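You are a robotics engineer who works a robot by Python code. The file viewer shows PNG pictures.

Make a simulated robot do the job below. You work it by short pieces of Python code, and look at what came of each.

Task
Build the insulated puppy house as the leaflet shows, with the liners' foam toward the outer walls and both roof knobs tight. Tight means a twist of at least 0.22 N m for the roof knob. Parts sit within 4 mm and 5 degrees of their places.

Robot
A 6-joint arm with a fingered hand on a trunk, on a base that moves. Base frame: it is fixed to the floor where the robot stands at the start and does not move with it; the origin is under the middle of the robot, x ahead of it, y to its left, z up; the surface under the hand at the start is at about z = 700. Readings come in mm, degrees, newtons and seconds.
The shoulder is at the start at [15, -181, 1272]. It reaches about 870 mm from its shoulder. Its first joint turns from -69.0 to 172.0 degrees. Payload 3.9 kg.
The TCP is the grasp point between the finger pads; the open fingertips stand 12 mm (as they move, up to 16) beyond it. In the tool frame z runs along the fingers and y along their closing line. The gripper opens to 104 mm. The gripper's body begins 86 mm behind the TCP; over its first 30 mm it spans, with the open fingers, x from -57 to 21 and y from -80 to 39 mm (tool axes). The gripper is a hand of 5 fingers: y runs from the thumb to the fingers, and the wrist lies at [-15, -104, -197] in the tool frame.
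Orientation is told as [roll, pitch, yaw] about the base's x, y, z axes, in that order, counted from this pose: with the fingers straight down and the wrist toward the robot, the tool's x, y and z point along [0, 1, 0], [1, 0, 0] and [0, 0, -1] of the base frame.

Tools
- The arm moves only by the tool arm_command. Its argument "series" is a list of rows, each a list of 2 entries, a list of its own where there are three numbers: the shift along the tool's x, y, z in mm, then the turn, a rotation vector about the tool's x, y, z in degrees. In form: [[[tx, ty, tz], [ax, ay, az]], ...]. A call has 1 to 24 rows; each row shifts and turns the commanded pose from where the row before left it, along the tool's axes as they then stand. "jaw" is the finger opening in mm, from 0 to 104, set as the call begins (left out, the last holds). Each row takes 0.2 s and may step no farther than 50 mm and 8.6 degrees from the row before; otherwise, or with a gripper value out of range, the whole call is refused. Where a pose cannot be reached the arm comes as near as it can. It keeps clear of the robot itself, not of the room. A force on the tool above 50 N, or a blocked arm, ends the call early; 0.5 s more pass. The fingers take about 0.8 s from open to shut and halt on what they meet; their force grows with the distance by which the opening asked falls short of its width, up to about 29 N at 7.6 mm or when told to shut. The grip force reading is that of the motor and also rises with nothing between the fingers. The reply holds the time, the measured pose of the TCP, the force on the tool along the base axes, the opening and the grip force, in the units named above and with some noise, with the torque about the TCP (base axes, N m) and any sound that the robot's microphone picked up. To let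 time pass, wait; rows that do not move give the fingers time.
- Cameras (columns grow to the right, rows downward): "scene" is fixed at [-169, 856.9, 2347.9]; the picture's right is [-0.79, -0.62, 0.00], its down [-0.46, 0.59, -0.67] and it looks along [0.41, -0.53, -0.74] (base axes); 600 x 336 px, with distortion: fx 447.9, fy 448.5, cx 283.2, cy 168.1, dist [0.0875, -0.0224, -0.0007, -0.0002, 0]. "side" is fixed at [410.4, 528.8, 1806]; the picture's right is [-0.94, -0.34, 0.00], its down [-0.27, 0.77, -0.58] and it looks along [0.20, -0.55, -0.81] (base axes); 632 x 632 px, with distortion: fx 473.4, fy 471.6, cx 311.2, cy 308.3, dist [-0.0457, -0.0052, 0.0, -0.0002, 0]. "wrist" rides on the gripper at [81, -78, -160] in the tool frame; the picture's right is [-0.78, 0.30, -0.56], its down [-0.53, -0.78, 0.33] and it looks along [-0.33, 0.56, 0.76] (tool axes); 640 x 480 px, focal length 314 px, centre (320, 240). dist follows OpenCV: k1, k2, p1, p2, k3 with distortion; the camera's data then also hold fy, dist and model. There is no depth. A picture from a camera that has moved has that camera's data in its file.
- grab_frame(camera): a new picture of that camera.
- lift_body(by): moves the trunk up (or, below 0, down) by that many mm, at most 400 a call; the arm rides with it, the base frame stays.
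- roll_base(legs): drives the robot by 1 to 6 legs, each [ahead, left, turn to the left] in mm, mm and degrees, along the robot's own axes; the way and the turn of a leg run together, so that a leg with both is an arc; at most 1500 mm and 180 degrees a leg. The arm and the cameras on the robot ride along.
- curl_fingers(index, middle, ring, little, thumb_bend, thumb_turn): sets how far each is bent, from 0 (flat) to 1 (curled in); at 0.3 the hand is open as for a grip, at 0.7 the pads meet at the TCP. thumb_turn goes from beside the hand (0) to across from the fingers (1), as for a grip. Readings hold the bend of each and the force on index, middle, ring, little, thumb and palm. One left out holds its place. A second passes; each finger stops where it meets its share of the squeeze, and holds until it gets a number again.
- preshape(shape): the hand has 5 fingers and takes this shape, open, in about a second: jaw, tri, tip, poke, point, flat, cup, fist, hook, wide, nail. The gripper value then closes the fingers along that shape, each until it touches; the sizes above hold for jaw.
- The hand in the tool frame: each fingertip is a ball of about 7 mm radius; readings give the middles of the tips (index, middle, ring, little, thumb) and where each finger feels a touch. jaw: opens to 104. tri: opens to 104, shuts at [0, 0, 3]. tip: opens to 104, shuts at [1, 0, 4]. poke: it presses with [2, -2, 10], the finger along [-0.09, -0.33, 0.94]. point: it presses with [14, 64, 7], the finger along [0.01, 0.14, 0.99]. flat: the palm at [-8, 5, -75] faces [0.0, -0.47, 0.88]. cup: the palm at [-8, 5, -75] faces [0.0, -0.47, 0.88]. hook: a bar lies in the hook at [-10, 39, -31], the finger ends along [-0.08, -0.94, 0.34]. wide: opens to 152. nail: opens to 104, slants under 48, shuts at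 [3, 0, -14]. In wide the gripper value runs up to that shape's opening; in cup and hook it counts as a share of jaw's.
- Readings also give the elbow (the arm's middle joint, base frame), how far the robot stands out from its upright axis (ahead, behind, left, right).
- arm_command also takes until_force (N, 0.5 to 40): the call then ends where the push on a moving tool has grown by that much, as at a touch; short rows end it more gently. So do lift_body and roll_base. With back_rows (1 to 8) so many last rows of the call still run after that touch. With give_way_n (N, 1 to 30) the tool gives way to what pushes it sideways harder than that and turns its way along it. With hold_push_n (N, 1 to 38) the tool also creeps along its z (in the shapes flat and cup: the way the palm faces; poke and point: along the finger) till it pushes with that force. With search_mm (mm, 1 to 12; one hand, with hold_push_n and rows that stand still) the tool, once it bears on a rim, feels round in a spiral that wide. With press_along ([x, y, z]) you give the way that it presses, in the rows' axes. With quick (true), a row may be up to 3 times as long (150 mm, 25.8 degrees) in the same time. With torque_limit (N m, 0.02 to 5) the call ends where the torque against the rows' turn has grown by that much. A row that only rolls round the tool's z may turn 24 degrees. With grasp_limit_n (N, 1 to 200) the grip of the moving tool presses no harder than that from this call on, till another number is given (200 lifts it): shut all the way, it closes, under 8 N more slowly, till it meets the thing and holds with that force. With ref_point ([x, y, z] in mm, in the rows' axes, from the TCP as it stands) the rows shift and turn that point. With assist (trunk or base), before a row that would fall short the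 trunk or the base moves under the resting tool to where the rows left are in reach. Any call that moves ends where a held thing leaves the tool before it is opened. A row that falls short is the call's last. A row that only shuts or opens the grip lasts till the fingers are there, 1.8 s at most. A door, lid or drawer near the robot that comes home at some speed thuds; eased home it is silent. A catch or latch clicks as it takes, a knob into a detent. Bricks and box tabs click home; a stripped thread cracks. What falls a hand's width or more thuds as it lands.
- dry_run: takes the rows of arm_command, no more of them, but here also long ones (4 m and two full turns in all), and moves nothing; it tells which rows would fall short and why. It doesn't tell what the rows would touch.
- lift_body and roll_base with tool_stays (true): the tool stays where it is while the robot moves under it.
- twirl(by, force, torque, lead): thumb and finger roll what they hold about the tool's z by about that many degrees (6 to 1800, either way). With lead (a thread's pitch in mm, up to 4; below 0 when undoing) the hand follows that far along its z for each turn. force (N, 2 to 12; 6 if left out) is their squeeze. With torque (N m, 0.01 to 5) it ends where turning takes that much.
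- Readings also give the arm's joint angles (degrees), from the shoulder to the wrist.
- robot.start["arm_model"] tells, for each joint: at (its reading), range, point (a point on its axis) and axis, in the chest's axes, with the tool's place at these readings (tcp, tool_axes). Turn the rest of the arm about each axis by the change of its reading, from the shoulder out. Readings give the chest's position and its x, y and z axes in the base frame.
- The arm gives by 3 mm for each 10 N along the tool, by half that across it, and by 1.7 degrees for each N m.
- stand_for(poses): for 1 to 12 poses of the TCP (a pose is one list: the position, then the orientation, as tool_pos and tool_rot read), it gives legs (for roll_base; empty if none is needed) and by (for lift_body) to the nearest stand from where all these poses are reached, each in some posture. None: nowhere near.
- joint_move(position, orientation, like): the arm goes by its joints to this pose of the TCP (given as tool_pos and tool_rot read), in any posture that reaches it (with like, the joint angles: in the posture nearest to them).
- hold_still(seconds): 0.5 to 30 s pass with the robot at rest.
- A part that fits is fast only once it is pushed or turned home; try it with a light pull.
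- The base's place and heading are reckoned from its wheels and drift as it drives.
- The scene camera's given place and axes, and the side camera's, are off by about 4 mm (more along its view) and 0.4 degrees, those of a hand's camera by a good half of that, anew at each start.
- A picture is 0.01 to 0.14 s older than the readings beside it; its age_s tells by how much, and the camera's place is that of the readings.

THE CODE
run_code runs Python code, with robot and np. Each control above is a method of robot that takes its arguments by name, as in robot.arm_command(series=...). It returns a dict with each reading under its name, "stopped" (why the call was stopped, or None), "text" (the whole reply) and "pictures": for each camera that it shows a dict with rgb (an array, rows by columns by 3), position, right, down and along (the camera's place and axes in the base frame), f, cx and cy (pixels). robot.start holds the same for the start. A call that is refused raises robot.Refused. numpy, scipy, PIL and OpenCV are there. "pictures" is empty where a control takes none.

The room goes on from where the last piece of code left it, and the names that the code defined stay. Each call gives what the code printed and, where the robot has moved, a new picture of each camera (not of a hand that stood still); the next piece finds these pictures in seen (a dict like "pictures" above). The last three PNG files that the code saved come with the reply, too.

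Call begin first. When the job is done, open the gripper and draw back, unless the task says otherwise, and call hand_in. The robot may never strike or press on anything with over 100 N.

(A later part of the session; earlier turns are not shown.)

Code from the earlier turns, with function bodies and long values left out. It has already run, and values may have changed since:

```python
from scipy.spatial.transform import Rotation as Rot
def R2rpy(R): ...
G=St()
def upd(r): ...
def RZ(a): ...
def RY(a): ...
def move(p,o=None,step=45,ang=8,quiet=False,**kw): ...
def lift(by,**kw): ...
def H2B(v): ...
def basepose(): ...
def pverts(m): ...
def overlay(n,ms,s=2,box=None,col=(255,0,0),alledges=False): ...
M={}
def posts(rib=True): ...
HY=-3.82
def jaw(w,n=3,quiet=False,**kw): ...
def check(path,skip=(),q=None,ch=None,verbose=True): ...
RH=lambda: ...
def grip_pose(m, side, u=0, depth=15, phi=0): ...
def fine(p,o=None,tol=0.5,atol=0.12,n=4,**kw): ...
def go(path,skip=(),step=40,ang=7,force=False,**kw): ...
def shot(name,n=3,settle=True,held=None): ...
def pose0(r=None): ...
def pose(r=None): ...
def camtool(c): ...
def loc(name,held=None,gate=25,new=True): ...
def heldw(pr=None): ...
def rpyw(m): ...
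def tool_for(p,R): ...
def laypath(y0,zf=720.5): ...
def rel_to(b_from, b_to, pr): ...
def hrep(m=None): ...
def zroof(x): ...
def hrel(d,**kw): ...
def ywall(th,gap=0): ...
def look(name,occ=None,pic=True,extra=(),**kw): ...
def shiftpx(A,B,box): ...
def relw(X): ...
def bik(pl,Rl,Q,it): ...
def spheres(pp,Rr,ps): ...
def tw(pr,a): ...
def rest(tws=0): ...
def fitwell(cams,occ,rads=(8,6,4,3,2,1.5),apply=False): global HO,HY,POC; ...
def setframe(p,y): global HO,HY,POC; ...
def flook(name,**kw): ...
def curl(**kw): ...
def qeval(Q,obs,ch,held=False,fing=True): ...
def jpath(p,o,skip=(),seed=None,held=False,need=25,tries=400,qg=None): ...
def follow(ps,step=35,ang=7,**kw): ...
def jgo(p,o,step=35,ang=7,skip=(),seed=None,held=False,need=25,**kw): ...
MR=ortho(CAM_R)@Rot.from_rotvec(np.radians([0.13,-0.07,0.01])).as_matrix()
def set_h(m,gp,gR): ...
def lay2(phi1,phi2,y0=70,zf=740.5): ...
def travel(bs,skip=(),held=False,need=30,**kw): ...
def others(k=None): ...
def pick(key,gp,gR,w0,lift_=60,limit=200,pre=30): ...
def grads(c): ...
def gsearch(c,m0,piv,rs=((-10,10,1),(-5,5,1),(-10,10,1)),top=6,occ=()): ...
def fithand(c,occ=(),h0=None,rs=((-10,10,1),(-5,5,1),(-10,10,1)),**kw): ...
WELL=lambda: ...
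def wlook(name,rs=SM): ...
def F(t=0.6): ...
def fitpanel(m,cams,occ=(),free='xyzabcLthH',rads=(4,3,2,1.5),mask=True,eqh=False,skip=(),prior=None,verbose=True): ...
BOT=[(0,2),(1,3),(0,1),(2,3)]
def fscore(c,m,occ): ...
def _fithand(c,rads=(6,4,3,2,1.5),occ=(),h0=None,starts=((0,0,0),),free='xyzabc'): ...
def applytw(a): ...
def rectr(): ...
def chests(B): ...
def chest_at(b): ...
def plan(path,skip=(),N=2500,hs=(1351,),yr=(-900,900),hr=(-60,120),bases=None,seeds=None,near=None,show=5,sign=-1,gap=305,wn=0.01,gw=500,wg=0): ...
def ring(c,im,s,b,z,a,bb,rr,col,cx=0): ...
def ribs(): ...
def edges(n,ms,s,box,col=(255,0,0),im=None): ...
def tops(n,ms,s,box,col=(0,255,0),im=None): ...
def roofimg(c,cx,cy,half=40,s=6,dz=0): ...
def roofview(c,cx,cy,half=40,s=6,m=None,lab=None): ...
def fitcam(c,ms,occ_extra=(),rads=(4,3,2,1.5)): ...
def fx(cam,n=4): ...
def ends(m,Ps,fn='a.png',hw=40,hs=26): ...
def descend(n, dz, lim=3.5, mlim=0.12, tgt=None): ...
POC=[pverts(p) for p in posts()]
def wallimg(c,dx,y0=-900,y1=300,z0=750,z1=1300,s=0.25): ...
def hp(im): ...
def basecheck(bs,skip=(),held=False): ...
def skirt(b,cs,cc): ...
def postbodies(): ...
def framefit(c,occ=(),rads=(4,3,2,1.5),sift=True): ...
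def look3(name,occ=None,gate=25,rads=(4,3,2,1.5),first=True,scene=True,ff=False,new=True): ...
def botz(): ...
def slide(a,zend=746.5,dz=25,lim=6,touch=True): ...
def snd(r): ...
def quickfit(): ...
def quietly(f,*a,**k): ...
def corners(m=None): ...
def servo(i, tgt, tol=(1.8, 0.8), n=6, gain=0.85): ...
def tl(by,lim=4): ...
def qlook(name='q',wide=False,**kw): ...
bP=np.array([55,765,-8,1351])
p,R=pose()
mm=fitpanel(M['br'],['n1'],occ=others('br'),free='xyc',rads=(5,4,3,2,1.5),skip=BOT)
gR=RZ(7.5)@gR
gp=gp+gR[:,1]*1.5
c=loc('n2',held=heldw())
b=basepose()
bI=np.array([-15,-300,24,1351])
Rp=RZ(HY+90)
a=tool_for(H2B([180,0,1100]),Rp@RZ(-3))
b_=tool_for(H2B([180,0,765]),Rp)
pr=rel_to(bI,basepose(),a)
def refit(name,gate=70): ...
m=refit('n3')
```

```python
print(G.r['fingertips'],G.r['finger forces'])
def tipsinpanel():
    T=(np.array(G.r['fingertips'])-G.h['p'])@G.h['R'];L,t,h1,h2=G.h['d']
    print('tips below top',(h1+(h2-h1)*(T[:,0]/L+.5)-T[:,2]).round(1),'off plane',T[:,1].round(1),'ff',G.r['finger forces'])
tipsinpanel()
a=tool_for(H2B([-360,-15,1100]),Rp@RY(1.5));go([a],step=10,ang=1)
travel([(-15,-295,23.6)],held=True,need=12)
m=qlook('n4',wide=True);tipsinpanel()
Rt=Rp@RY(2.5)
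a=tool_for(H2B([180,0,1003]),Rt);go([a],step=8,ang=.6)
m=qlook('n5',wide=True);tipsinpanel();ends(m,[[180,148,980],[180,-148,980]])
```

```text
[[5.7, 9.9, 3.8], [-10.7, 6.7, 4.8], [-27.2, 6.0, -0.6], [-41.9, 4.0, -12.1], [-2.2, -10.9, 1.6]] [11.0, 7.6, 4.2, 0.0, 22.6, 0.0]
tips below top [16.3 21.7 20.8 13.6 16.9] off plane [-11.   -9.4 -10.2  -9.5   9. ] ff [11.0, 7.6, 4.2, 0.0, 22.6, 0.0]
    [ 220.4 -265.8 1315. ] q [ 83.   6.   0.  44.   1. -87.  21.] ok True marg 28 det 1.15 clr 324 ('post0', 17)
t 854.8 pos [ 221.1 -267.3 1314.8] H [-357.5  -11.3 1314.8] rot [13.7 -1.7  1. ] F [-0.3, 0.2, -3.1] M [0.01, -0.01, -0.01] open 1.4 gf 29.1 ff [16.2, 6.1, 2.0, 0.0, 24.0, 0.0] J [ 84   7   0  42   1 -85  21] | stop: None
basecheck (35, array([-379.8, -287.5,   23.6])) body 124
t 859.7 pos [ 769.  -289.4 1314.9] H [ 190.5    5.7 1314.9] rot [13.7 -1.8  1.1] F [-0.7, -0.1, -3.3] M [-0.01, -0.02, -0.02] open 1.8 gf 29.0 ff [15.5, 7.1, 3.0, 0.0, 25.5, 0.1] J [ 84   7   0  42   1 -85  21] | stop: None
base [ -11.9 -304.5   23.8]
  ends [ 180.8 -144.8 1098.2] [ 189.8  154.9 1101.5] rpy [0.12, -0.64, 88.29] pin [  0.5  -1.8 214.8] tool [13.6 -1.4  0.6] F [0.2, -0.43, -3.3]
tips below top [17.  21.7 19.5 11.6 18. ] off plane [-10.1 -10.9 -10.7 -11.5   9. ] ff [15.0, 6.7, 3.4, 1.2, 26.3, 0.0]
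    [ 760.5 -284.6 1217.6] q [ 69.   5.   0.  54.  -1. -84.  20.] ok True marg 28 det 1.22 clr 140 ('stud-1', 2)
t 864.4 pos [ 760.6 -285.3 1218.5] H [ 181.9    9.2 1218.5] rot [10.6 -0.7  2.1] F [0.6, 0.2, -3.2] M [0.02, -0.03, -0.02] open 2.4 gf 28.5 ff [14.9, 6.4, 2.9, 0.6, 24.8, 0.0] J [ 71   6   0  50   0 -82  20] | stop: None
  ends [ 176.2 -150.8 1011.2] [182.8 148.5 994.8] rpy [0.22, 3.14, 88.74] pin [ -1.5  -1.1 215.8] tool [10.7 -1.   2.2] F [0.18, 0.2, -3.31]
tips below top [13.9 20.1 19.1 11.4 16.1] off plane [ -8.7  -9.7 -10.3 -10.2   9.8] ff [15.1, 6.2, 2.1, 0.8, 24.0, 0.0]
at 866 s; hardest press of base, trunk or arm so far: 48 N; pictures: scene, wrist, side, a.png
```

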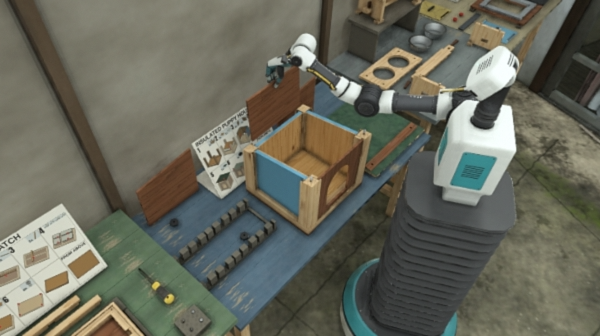

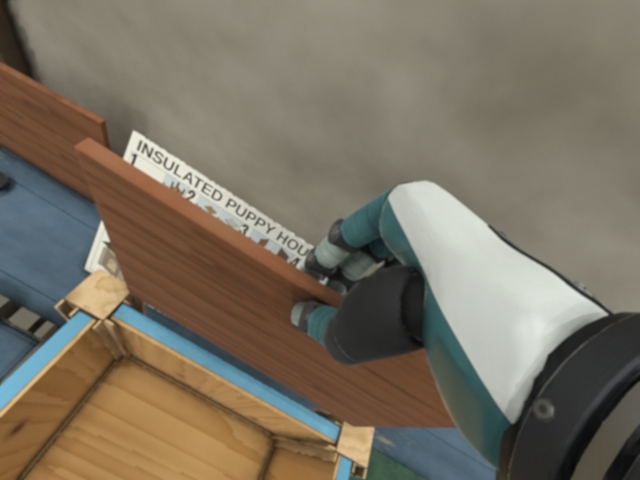

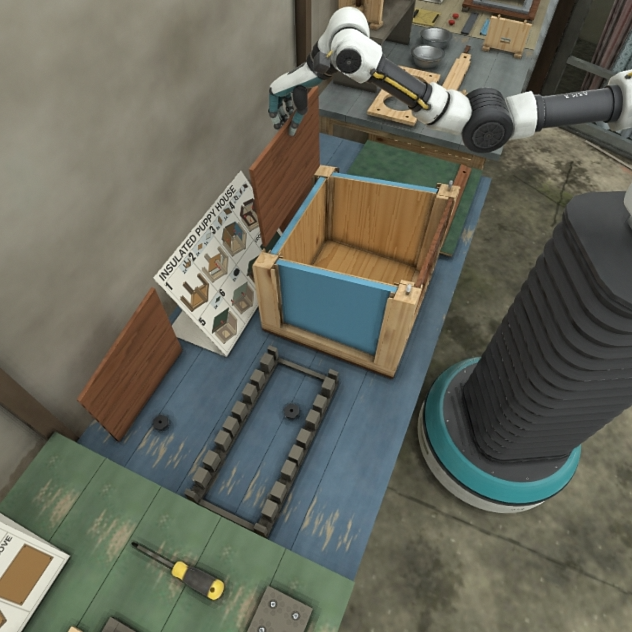

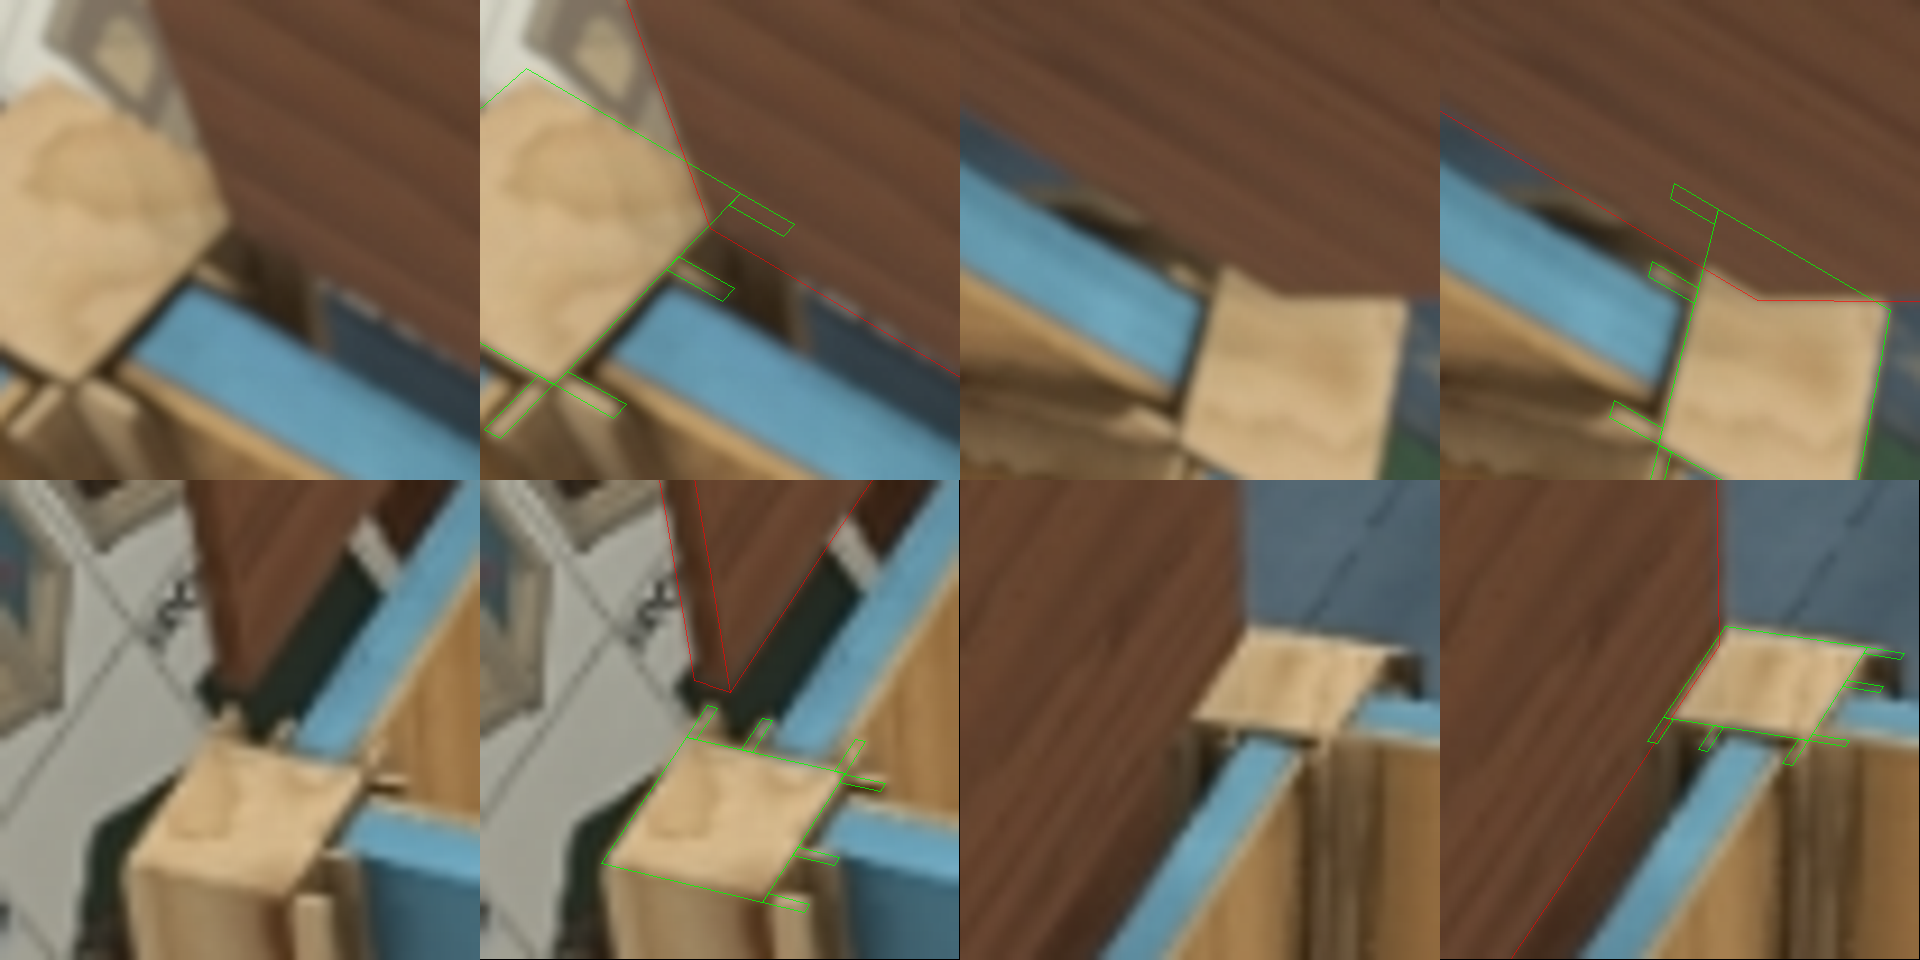

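```python
a=tool_for(H2B([179.7,0,993]),Rp@RY(2.6));move(*a,step=2,ang=.3,quiet=True,until_force=4)
ok=servo(1,[179.7,149.3,984.5],tol=(0.8,1.8));print(ok)
if ok:
    tl(-11);m=qlook('n6')
ends(G.m,[[180,148,980],[180,-148,980]])
```

```text
ends [ 149.6 -146.1  999.7] [177.3 152.2 987.3] rpy [4.5, 2.38, 84.68] pin [ -1.6   0.3 215.2] tool [11.  -1.6  3.5] F [0.29, 0.23, -3.3]
  ends [ 163.8 -147.3  995.1] [173.4 152.2 985.5] rpy [3.59, 1.84, 88.15] pin [ -1.8   0.  215.4] tool [10.9 -1.7  3.5] F [-0.14, 0.18, -3.11]
  ends [ 172.2 -157.6  997.9] [188.7 141.3 979.8] rpy [1.52, 3.47, 86.86] pin [ -0.3  -0.3 216.1] tool [10.9 -1.6  3.5] F [0.43, 0.03, -3.43]
  ends [ 170.7 -149.6  984.2] [179.5 149.8 969.5] rpy [1.09, 2.82, 88.32] pin [ -1.1  -0.6 232.4] tool [11.  -1.6  3.5] F [0.29, -0.05, -3.53]
  ends [ 171.2 -149.3 1012.8] [180.7 150.1 999.2] rpy [1.04, 2.59, 88.2] pin [ -0.8  -0.4 216.6] tool [11.  -1.6  3.5] F [0.41, 0.02, -3.47]
  ends [ 169.4 -150.2  999.8] [179.  149.2 986.2] rpy [1.15, 2.6, 88.15] pin [ -1.   -0.4 216.4] tool [11.  -1.6  3.5] F [-0.38, 0.08, -3.56]
True
trunk -11 z 1198.7 F [-0.1, 0.1, -2.5] 
  ends [ 171.7 -150.7  993.5] [176.6 147.9 966.7] rpy [1.46, 5.13, 89.06] pin [ -9.5  -0.2 218.5] tool [11.  -1.6  3.5] F [0.07, -0.12, -3.4]
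at 883 s; hardest press of base, trunk or arm so far: 48 N; pictures: scene, wrist, side, a.png
```

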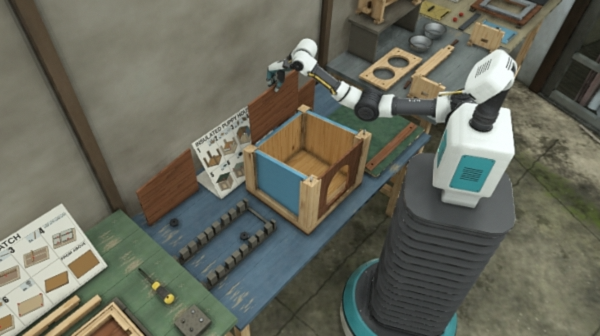

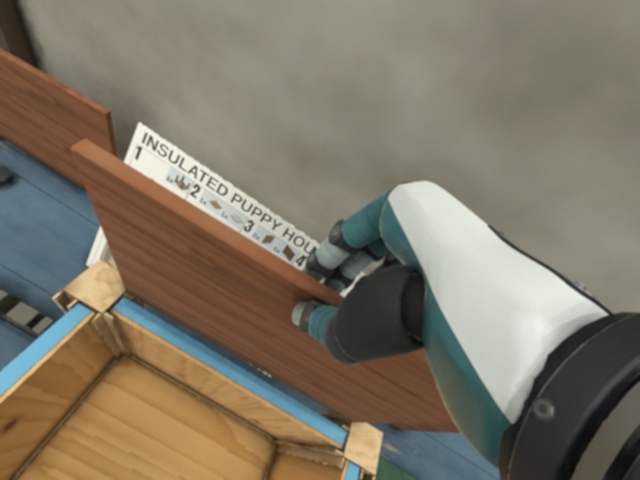

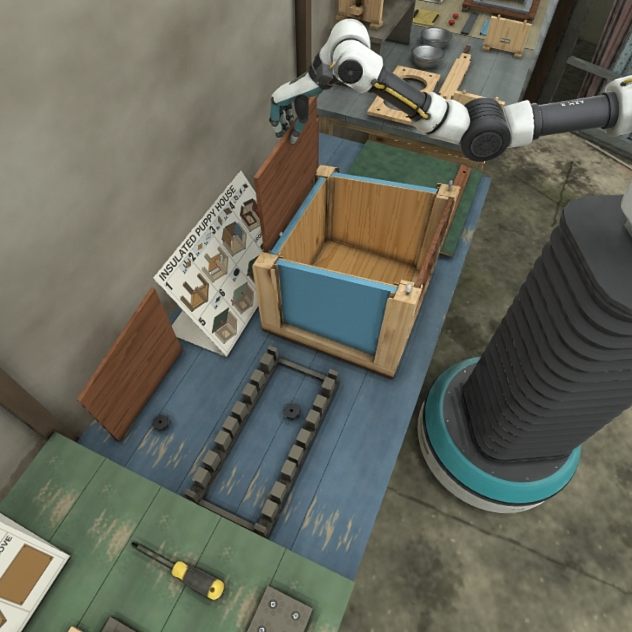

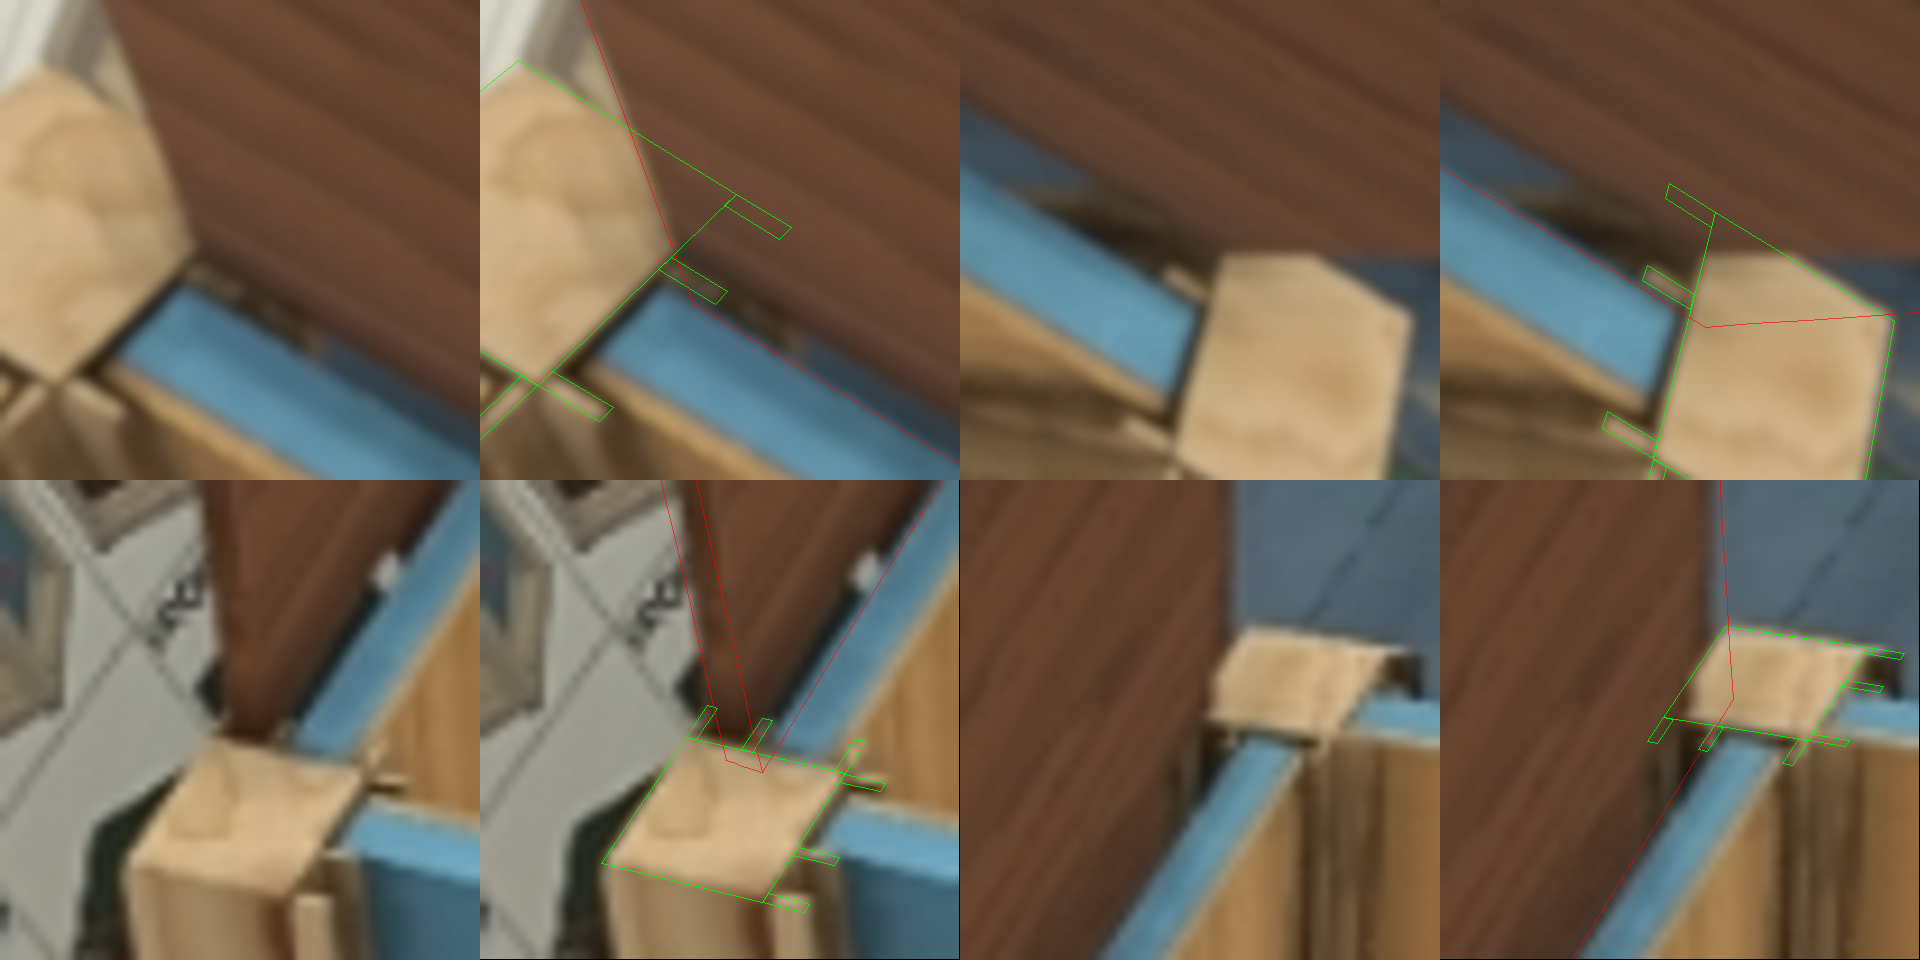

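```python
def qlook(name='q',new=True,rs=((-6,6,1),(-5,5,1),(-9,9,1)),**kw):
    if new:
        upd(robot.hold_still(seconds=0.5))
        c=quietly(loc,name,held=heldw(),gate=35);G.c3=[c,fx('side',2),fx('scene',2)]
    else: c=G.c3[0]
    G.pin=G.pin0.copy()
    for it in range(2):
        quietly(fithand,c,occ=POC,rs=rs if it==0 else ((-1,1,1),(-1,1,1),(-1,1,1)))
        if it==0:
            h=heldw(camtool(c));h['d']=h['d']+[6,6,3,3];h['p']=h['p']-[0,0,3]
            quietly(framefit,c,[pverts(h)])
    p,R=camtool(c)
    m=fitpanel(heldw((p,R)),G.c3,occ=POC,free='xyzabc',rads=(2.5,2,1.5),skip=G.skip,verbose=False,prior=(p,G.pin0,20))
    G.h={'p':R.T@(m['p']-p),'R':R.T@m['R'],'d':m['d'].copy()};pin=G.h['R'].T@(-G.h['p']);G.pin=None
    if np.linalg.norm(pin-G.pin0)<4: G.pin0=.6*G.pin0+.4*pin
    G.m=m;A,B=corners(m)
    print('  ends',A,B,'rpy',Rot.from_matrix(RZ(-HY)@m['R']).as_euler('xyz',degrees=True).round(2).tolist(),'pin',pin,'sc %.0f'%fscore(c,m,POC),'F',G.r['mean force']);return m
G.pin0=np.array([-1,-0.5,216.3])
m=qlook('n7');ends(G.m,[[180,148,980],[180,-148,980]]);overlay('n7',[m],1.6).save('b.png')
```

```text
ends [ 164.9 -153.3  991.7] [178.8 145.6 972.6] rpy [1.95, 3.64, 87.35] pin [ -0.6   0.5 216.8] sc 90 F [0.11, -0.06, -3.13]
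at 884 s; hardest press of base, trunk or arm so far: 48 N; pictures: scene, wrist, side, a.png, b.png
```

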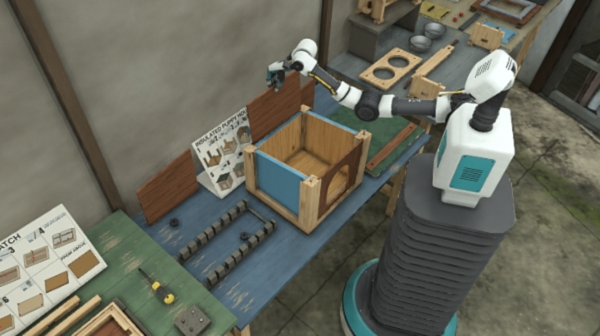

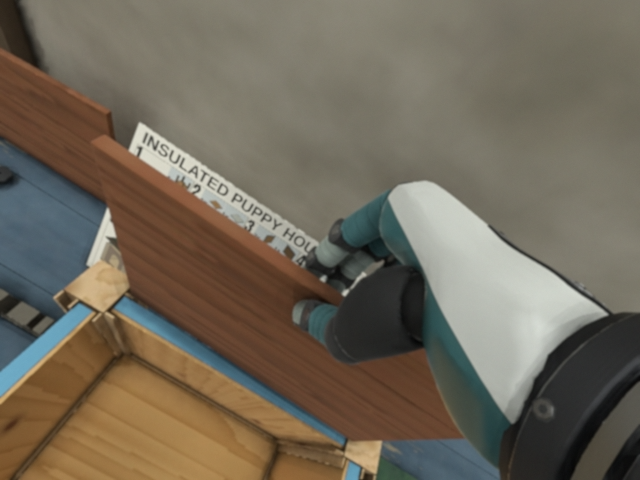

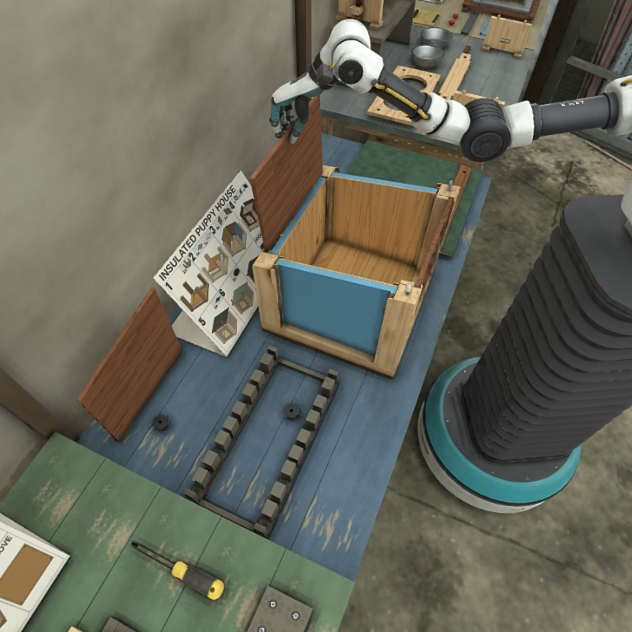

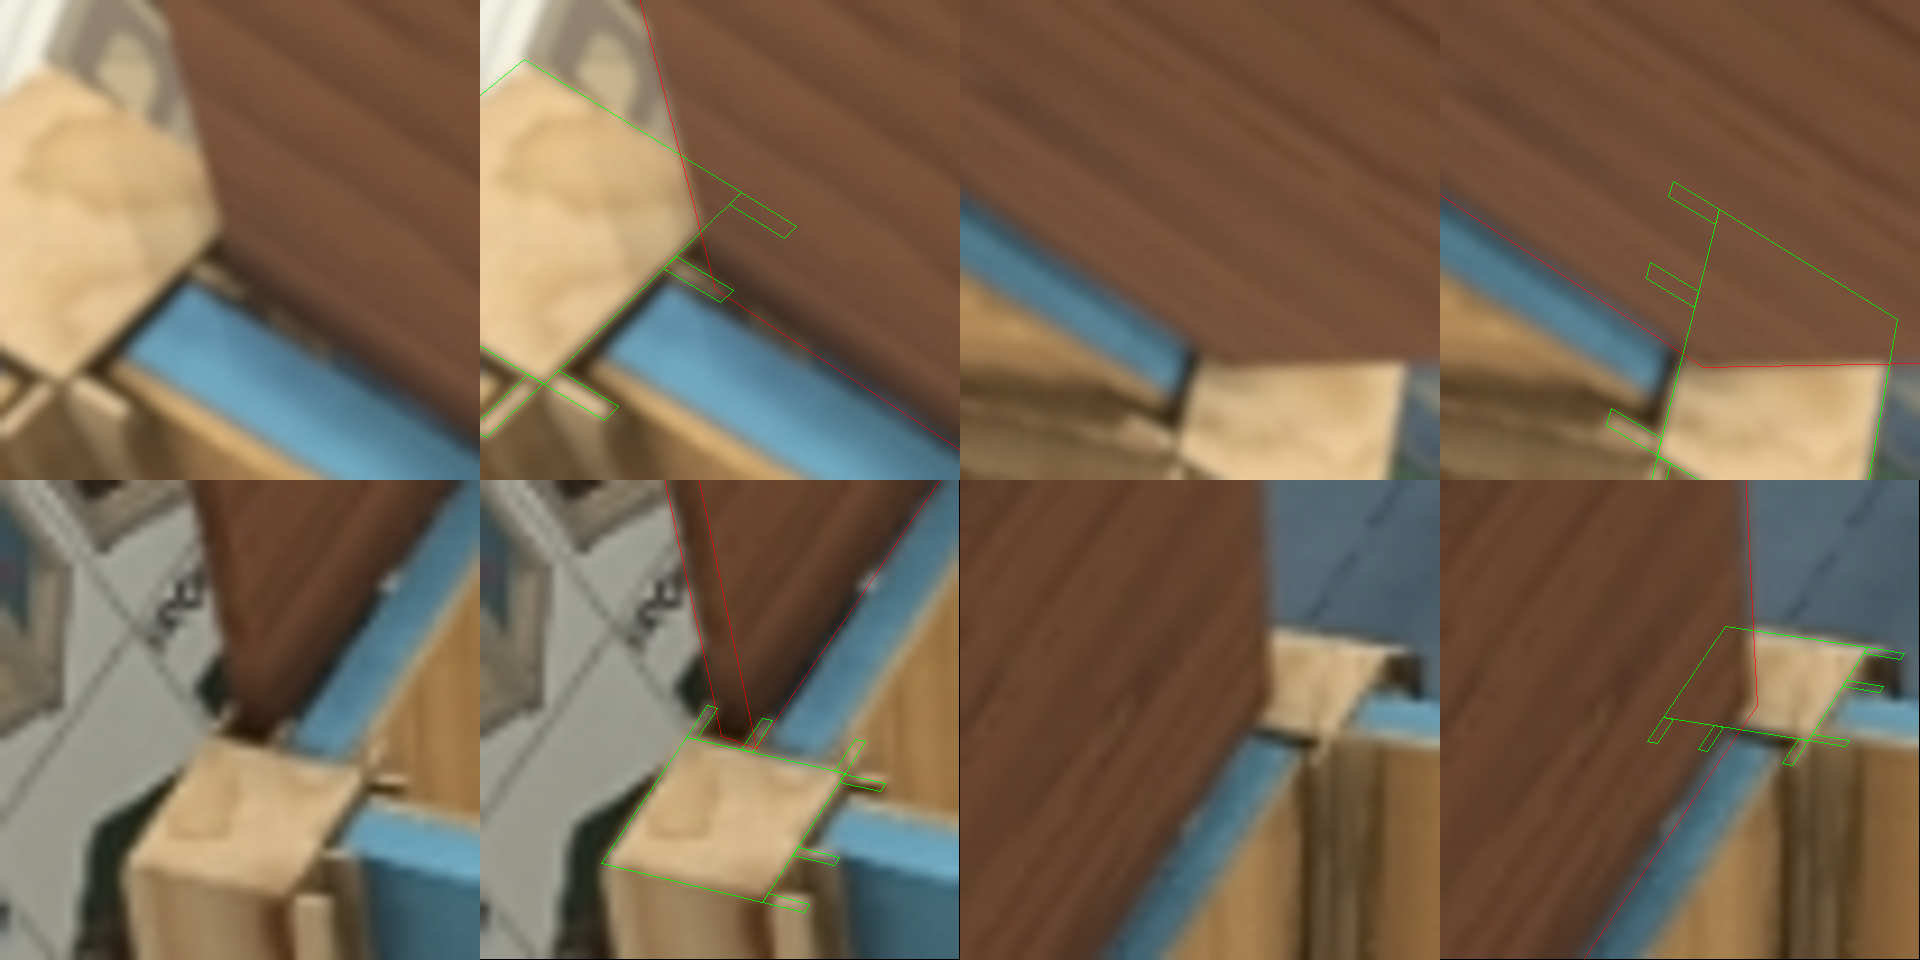

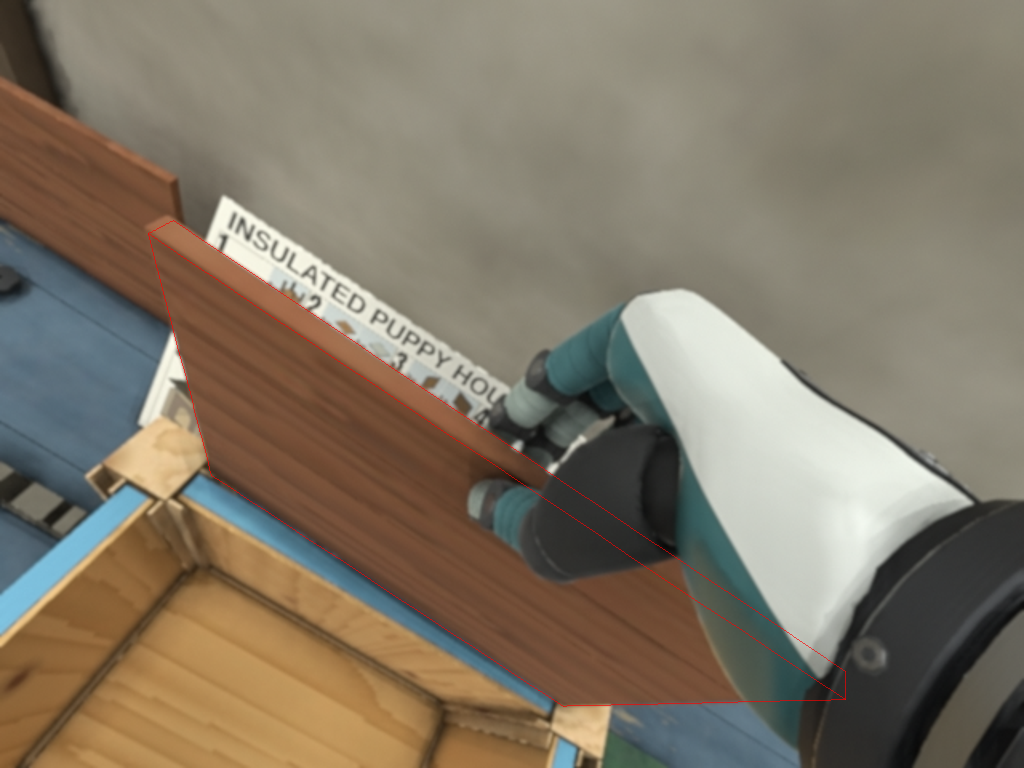

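```python
def watch(n=6,dt=0.5):
    for i in range(n):
        upd(robot.hold_still(seconds=dt))
        c=shot('tmp',n=1,settle=False,held=heldw());G.pin=G.pin0.copy()
        m=quietly(fithand,c,occ=POC,rs=((-6,6,1),(-5,5,1),(-9,9,1)));G.pin=None
        print(G.r['time_s'],Rot.from_matrix(RZ(-HY)@m['R']).as_euler('xyz',degrees=True).round(2).tolist(),G.r['finger forces'],G.r['opening'],G.r['moment'])
watch(5)
jaw(0,3,grasp_limit_n=16)
watch(6)
```

```text
884.7 [5.42, 3.32, 89.56] [14.9, 6.2, 3.1, 0.2, 24.4, 0.0] 1.7 [0.02, -0.05, -0.02]
885.2 [5.42, 3.3, 89.56] [14.9, 6.1, 3.1, 0.3, 24.3, 0.0] 1.7 [0.04, -0.03, -0.01]
885.8 [-0.12, 2.35, 89.47] [15.1, 6.3, 2.8, 0.1, 24.4, 0.1] 1.6 [0.03, -0.04, -0.01]
886.3 [-2.04, 2.75, 92.01] [16.4, 5.5, 3.7, 0.4, 26.3, 0.0] 1.5 [-0.02, -0.06, 0.0]
886.8 [-2.41, 2.84, 92.45] [16.8, 5.5, 4.3, 0.4, 27.3, 0.0] 1.3 [-0.07, -0.03, -0.04]
t 887.8 pos [ 758.2 -285.5 1198.1] H [ 179.5    8.9 1198.1] rot [10.9 -1.4  3.4] F [0.4, -0.5, -3.4] M [-0.02, -0.01, -0.01] open 3.1 gf 17.1 ff [9.1, 3.2, 1.5, 0.0, 13.7, 0.1] J [ 69   6   0  53   1 -82  19] | stop: None
888.3 [0.59, 2.62, 87.86] [8.3, 3.2, 1.0, 0.0, 12.4, 0.0] 3.1 [-0.04, -0.01, 0.01]
888.8 [1.0, 2.63, 87.33] [8.0, 3.2, 1.4, 0.2, 12.6, 0.1] 2.2 [-0.01, 0.01, 0.02]
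889.3 [1.04, 2.64, 87.31] [8.1, 3.3, 1.5, 0.1, 12.6, 0.0] 2.2 [0.02, 0.01, 0.0]
889.9 [1.01, 2.64, 87.31] [8.1, 3.1, 1.3, 0.0, 12.5, 0.1] 2.2 [0.01, -0.01, 0.0]
890.4 [1.03, 2.61, 87.32] [8.1, 3.2, 1.4, 0.0, 12.7, 0.0] 2.2 [0.0, -0.02, -0.01]
890.9 [1.05, 2.6, 87.27] [8.1, 3.1, 1.3, 0.0, 12.6, 0.0] 2.2 [-0.02, -0.05, -0.03]
at 891 s; hardest press of base, trunk or arm so far: 48 N; pictures: scene, wrist, side
```

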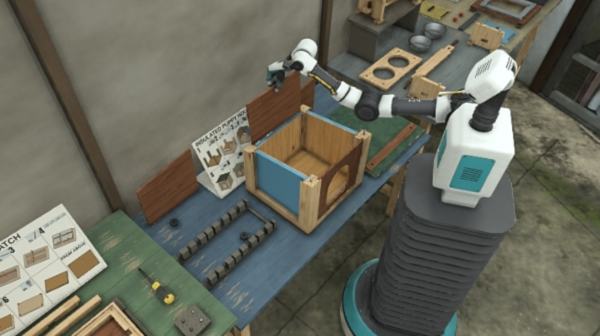

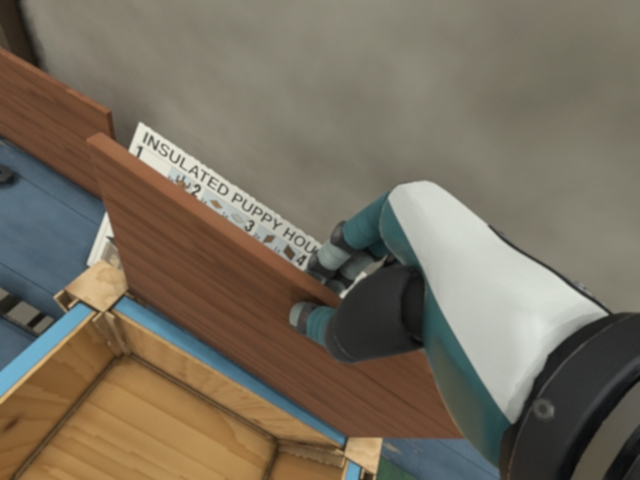

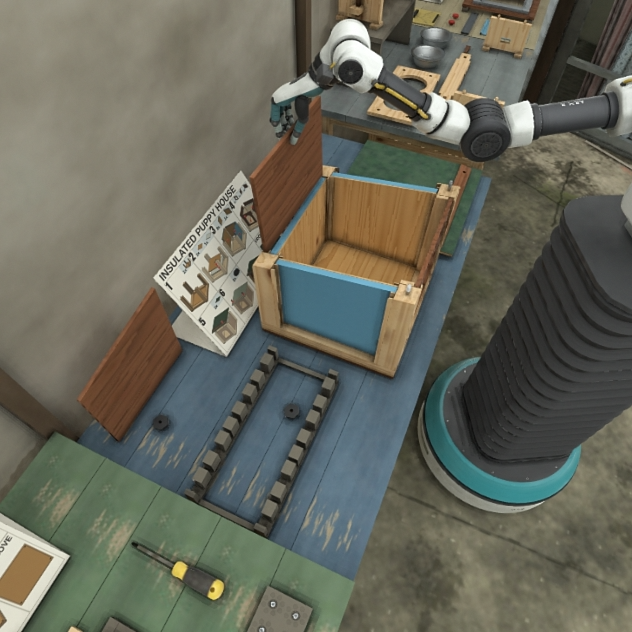

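```python
m=qlook()
A,B=corners(m)
a=tool_for(H2B([179.8,-0.3,(A[2]+B[2])/2-1]),Rp@RY(2.6));move(*a,step=1.5,ang=.3,quiet=True,until_force=4)
def servo(i,tgt,tol=(1.8,0.8),n=7,gain=0.85):
    for k in range(n):
        m=qlook();e=np.array(tgt)-corners(m)[i]
        if np.linalg.norm(G.h['R'].T@(-G.h['p'])-G.pin0)>4: print('bad fit');continue
        if abs(e[0])<tol[0] and abs(e[1])<tol[1] and abs(e[2])<3: return True
        p,R=pose();r=move(p+RH()@np.clip(e*gain,-6,6),R,step=1.5,quiet=True,until_force=4)
    return False
ok=servo(0,[179.8,-150.2,984.5],tol=(0.9,2),gain=0.55);print(ok)
if ok:
    tl(-14);m=qlook('n8')
ends(G.m,[[180,148,980],[180,-148,980]])
```

```text
ends [ 175.9 -150.4  988.1] [179.3 151.5 975.7] rpy [0.48, 2.36, 89.03] pin [ -0.5   1.9 216.3] sc 86 F [-0.1, -0.22, -3.54]
  ends [ 178.9 -164.6  988.8] [181.5 155.6 968.3] rpy [3.4, 3.88, 86.48] pin [ -0.1  27.2 215.8] sc 55 F [0.48, 0.16, -3.14]
bad fit
  ends [ 249.5 -240.   922.3] [ 162.2  352.1 1040.8] rpy [-10.42, -13.78, 101.64] pin [  0.8   0.7 226.3] sc 4 F [0.39, 0.0, -3.4]
bad fit
  ends [ 13344.1 -92142.8 -12140. ] [-12185.6  87090.7  13348.3] rpy [-31.69, -8.02, 98.1] pin [1599837.4       0.7     216.5] sc 8 F [0.18, 0.11, -3.04]
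bad fit
Traceback (most recent call last):
  File "code76", line 34, in fithand
    return _fithand(c,rads=(4,3,2,1.5),occ=occ,h0=h0,starts=st)
  File "code86", line 15, in _fithand
    m=fitpanel({'p':p+Rw@(m0['p']-p),'R':Rw@m0['R'],'d':m0['d']},[c],occ,free=free,rads=rads,verbose=False,skip=G.skip,prior=None if G.pin is None else (p,G.pin,60))
  File "code83", line 10, in fitpanel
    ob=[(c,edge_obs(c,m,occ,rad,(c.get('mask',HM) if mask and 'dist' not in c else None),skip=skip)) for c in cs];ob=[(c,o) for c,o in ob if len(o)]
           ~~~~~~~~^^^^^^^^^^^^^^^^^^^^^^^^^^^^^^^^^^^^^^^^^^^^^^^^^^^^^^^^^^^^^^^^^^^^^^^^^^^^^^^^
  File "code26", line 43, in edge_obs
    s=np.linspace(.04,.96,int(Ln/6)) if Ln>40 else np.array([.35,.5,.65])
      ~~~~~~~~~~~^^^^^^^^^^^^^^^^^^^
numpy._core._exceptions._ArrayMemoryError: Unable to allocate 84.4 GiB for an array with shape (11327070985,) and data type float64
at 897 s; hardest press of base, trunk or arm so far: 48 N; pictures: scene, wrist, side
```

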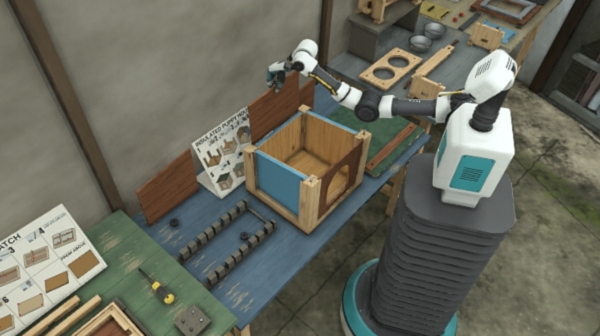

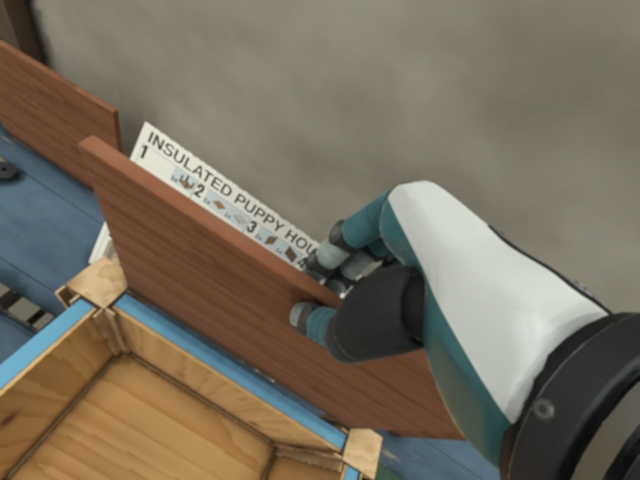

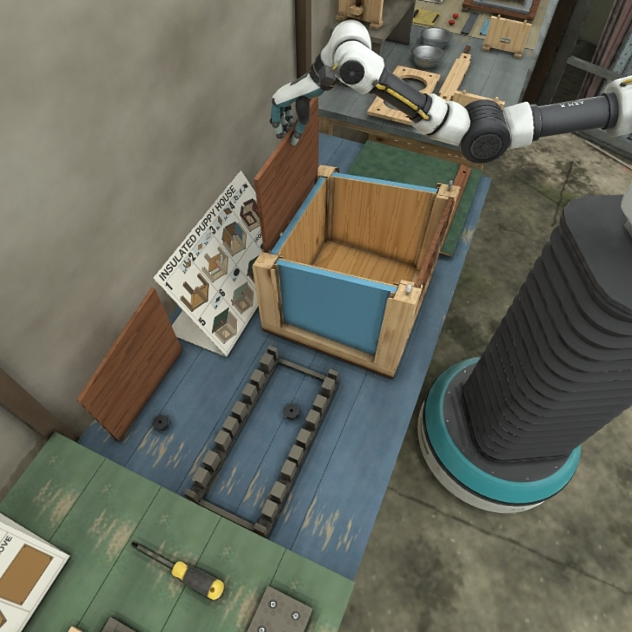

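```python
print(np.abs(MR.T@MR-np.eye(3)).max(),np.abs(G.dR.T@G.dR-np.eye(3)).max(),np.abs(pose0()[1].T@pose0()[1]-np.eye(3)).max())
def ON(R):
    U,_,Vt=np.linalg.svd(R);return U@Vt
_fitpanel=fitpanel
def fitpanel(m,*a,**k):
    m=dict(m);m['R']=ON(np.array(m['R']));return _fitpanel(m,*a,**k)
G.dp=np.zeros(3);G.dR=np.eye(3);G.pin=None
p,R=pose();Rw=Rp@RY(2.6)
G.h={'p':R.T@(-Rw@G.pin0),'R':R.T@Rw,'d':np.array([299.9,10.3,229.5,229.5])};print(G.pin0)
m=qlook();m=qlook('n8')
ends(G.m,[[180,148,980],[180,-148,980]])
```

```text
6.661338147750939e-16 9.992007221626409e-16 5.551115123125783e-16
[ -0.7   0.7 216.4]
  ends [ 172.  -150.5  988.7] [176.2 148.6 967.5] rpy [0.77, 4.05, 89.19] pin [ -5.4  -0.7 218.9] sc 85 F [0.19, -0.38, -3.39]
  ends [ 171.9 -150.6  989.2] [176.3 148.4 967.5] rpy [0.73, 4.15, 89.16] pin [ -5.4  -0.8 218.7] sc 83 F [-0.01, 0.37, -3.6]
at 899 s; hardest press of base, trunk or arm so far: 48 N; pictures: scene, wrist, side, a.png
```

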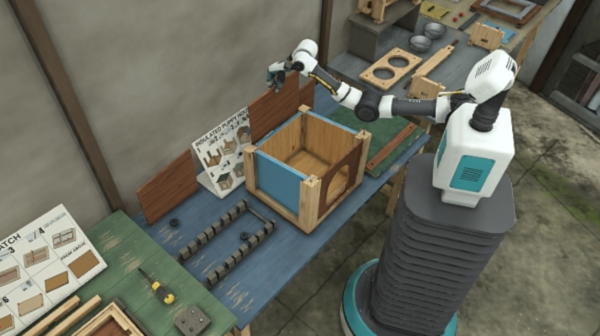

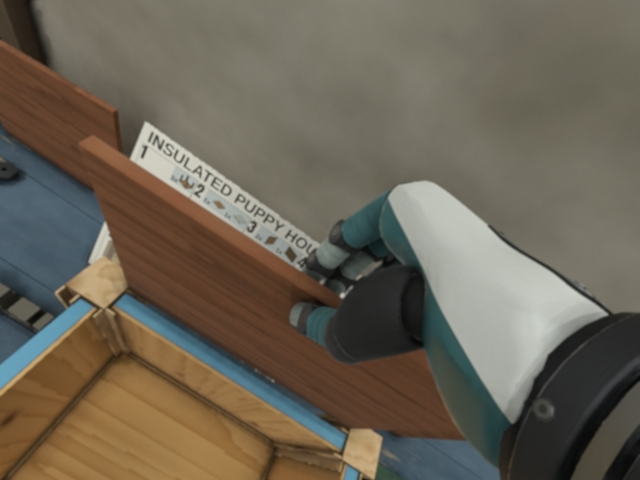

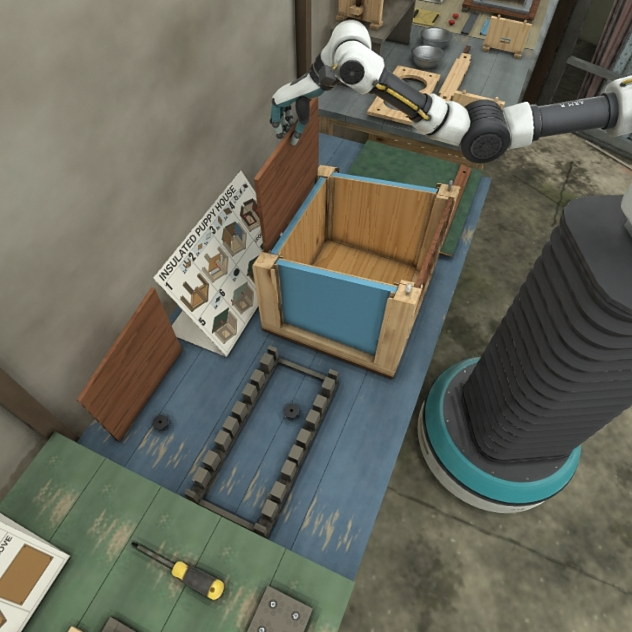

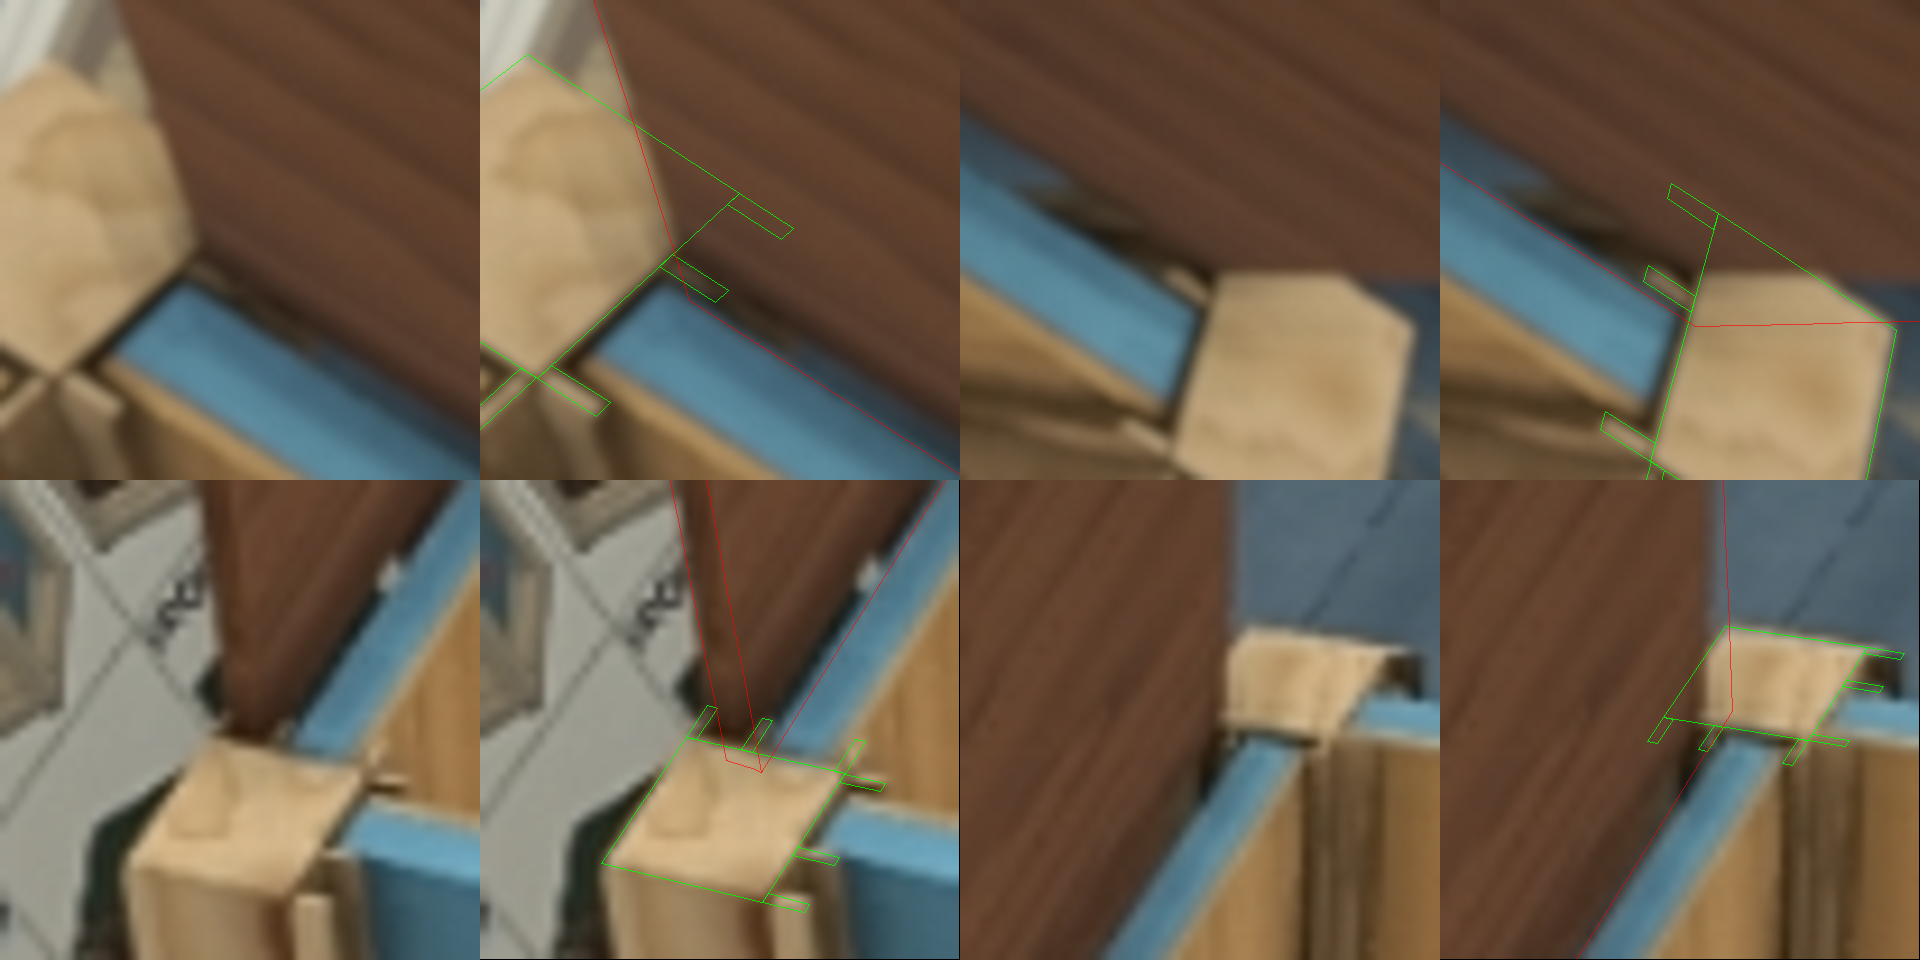

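```python
G.skip=BOT
m=qlook('n8',new=False)
ends(G.m,[[180,148,980],[180,-148,980]]);overlay('n8',[m],1.6).save('b.png')
```

```text
  ends [ 180.  -148.5  987.3] [179.  151.1 973.8] rpy [-0.89, 2.59, 90.18] pin [ -1.9  -1.7 216.5] sc 49 F [-0.01, 0.37, -3.6]
at 899 s; hardest press of base, trunk or arm so far: 48 N; pictures: a.png, b.png
```

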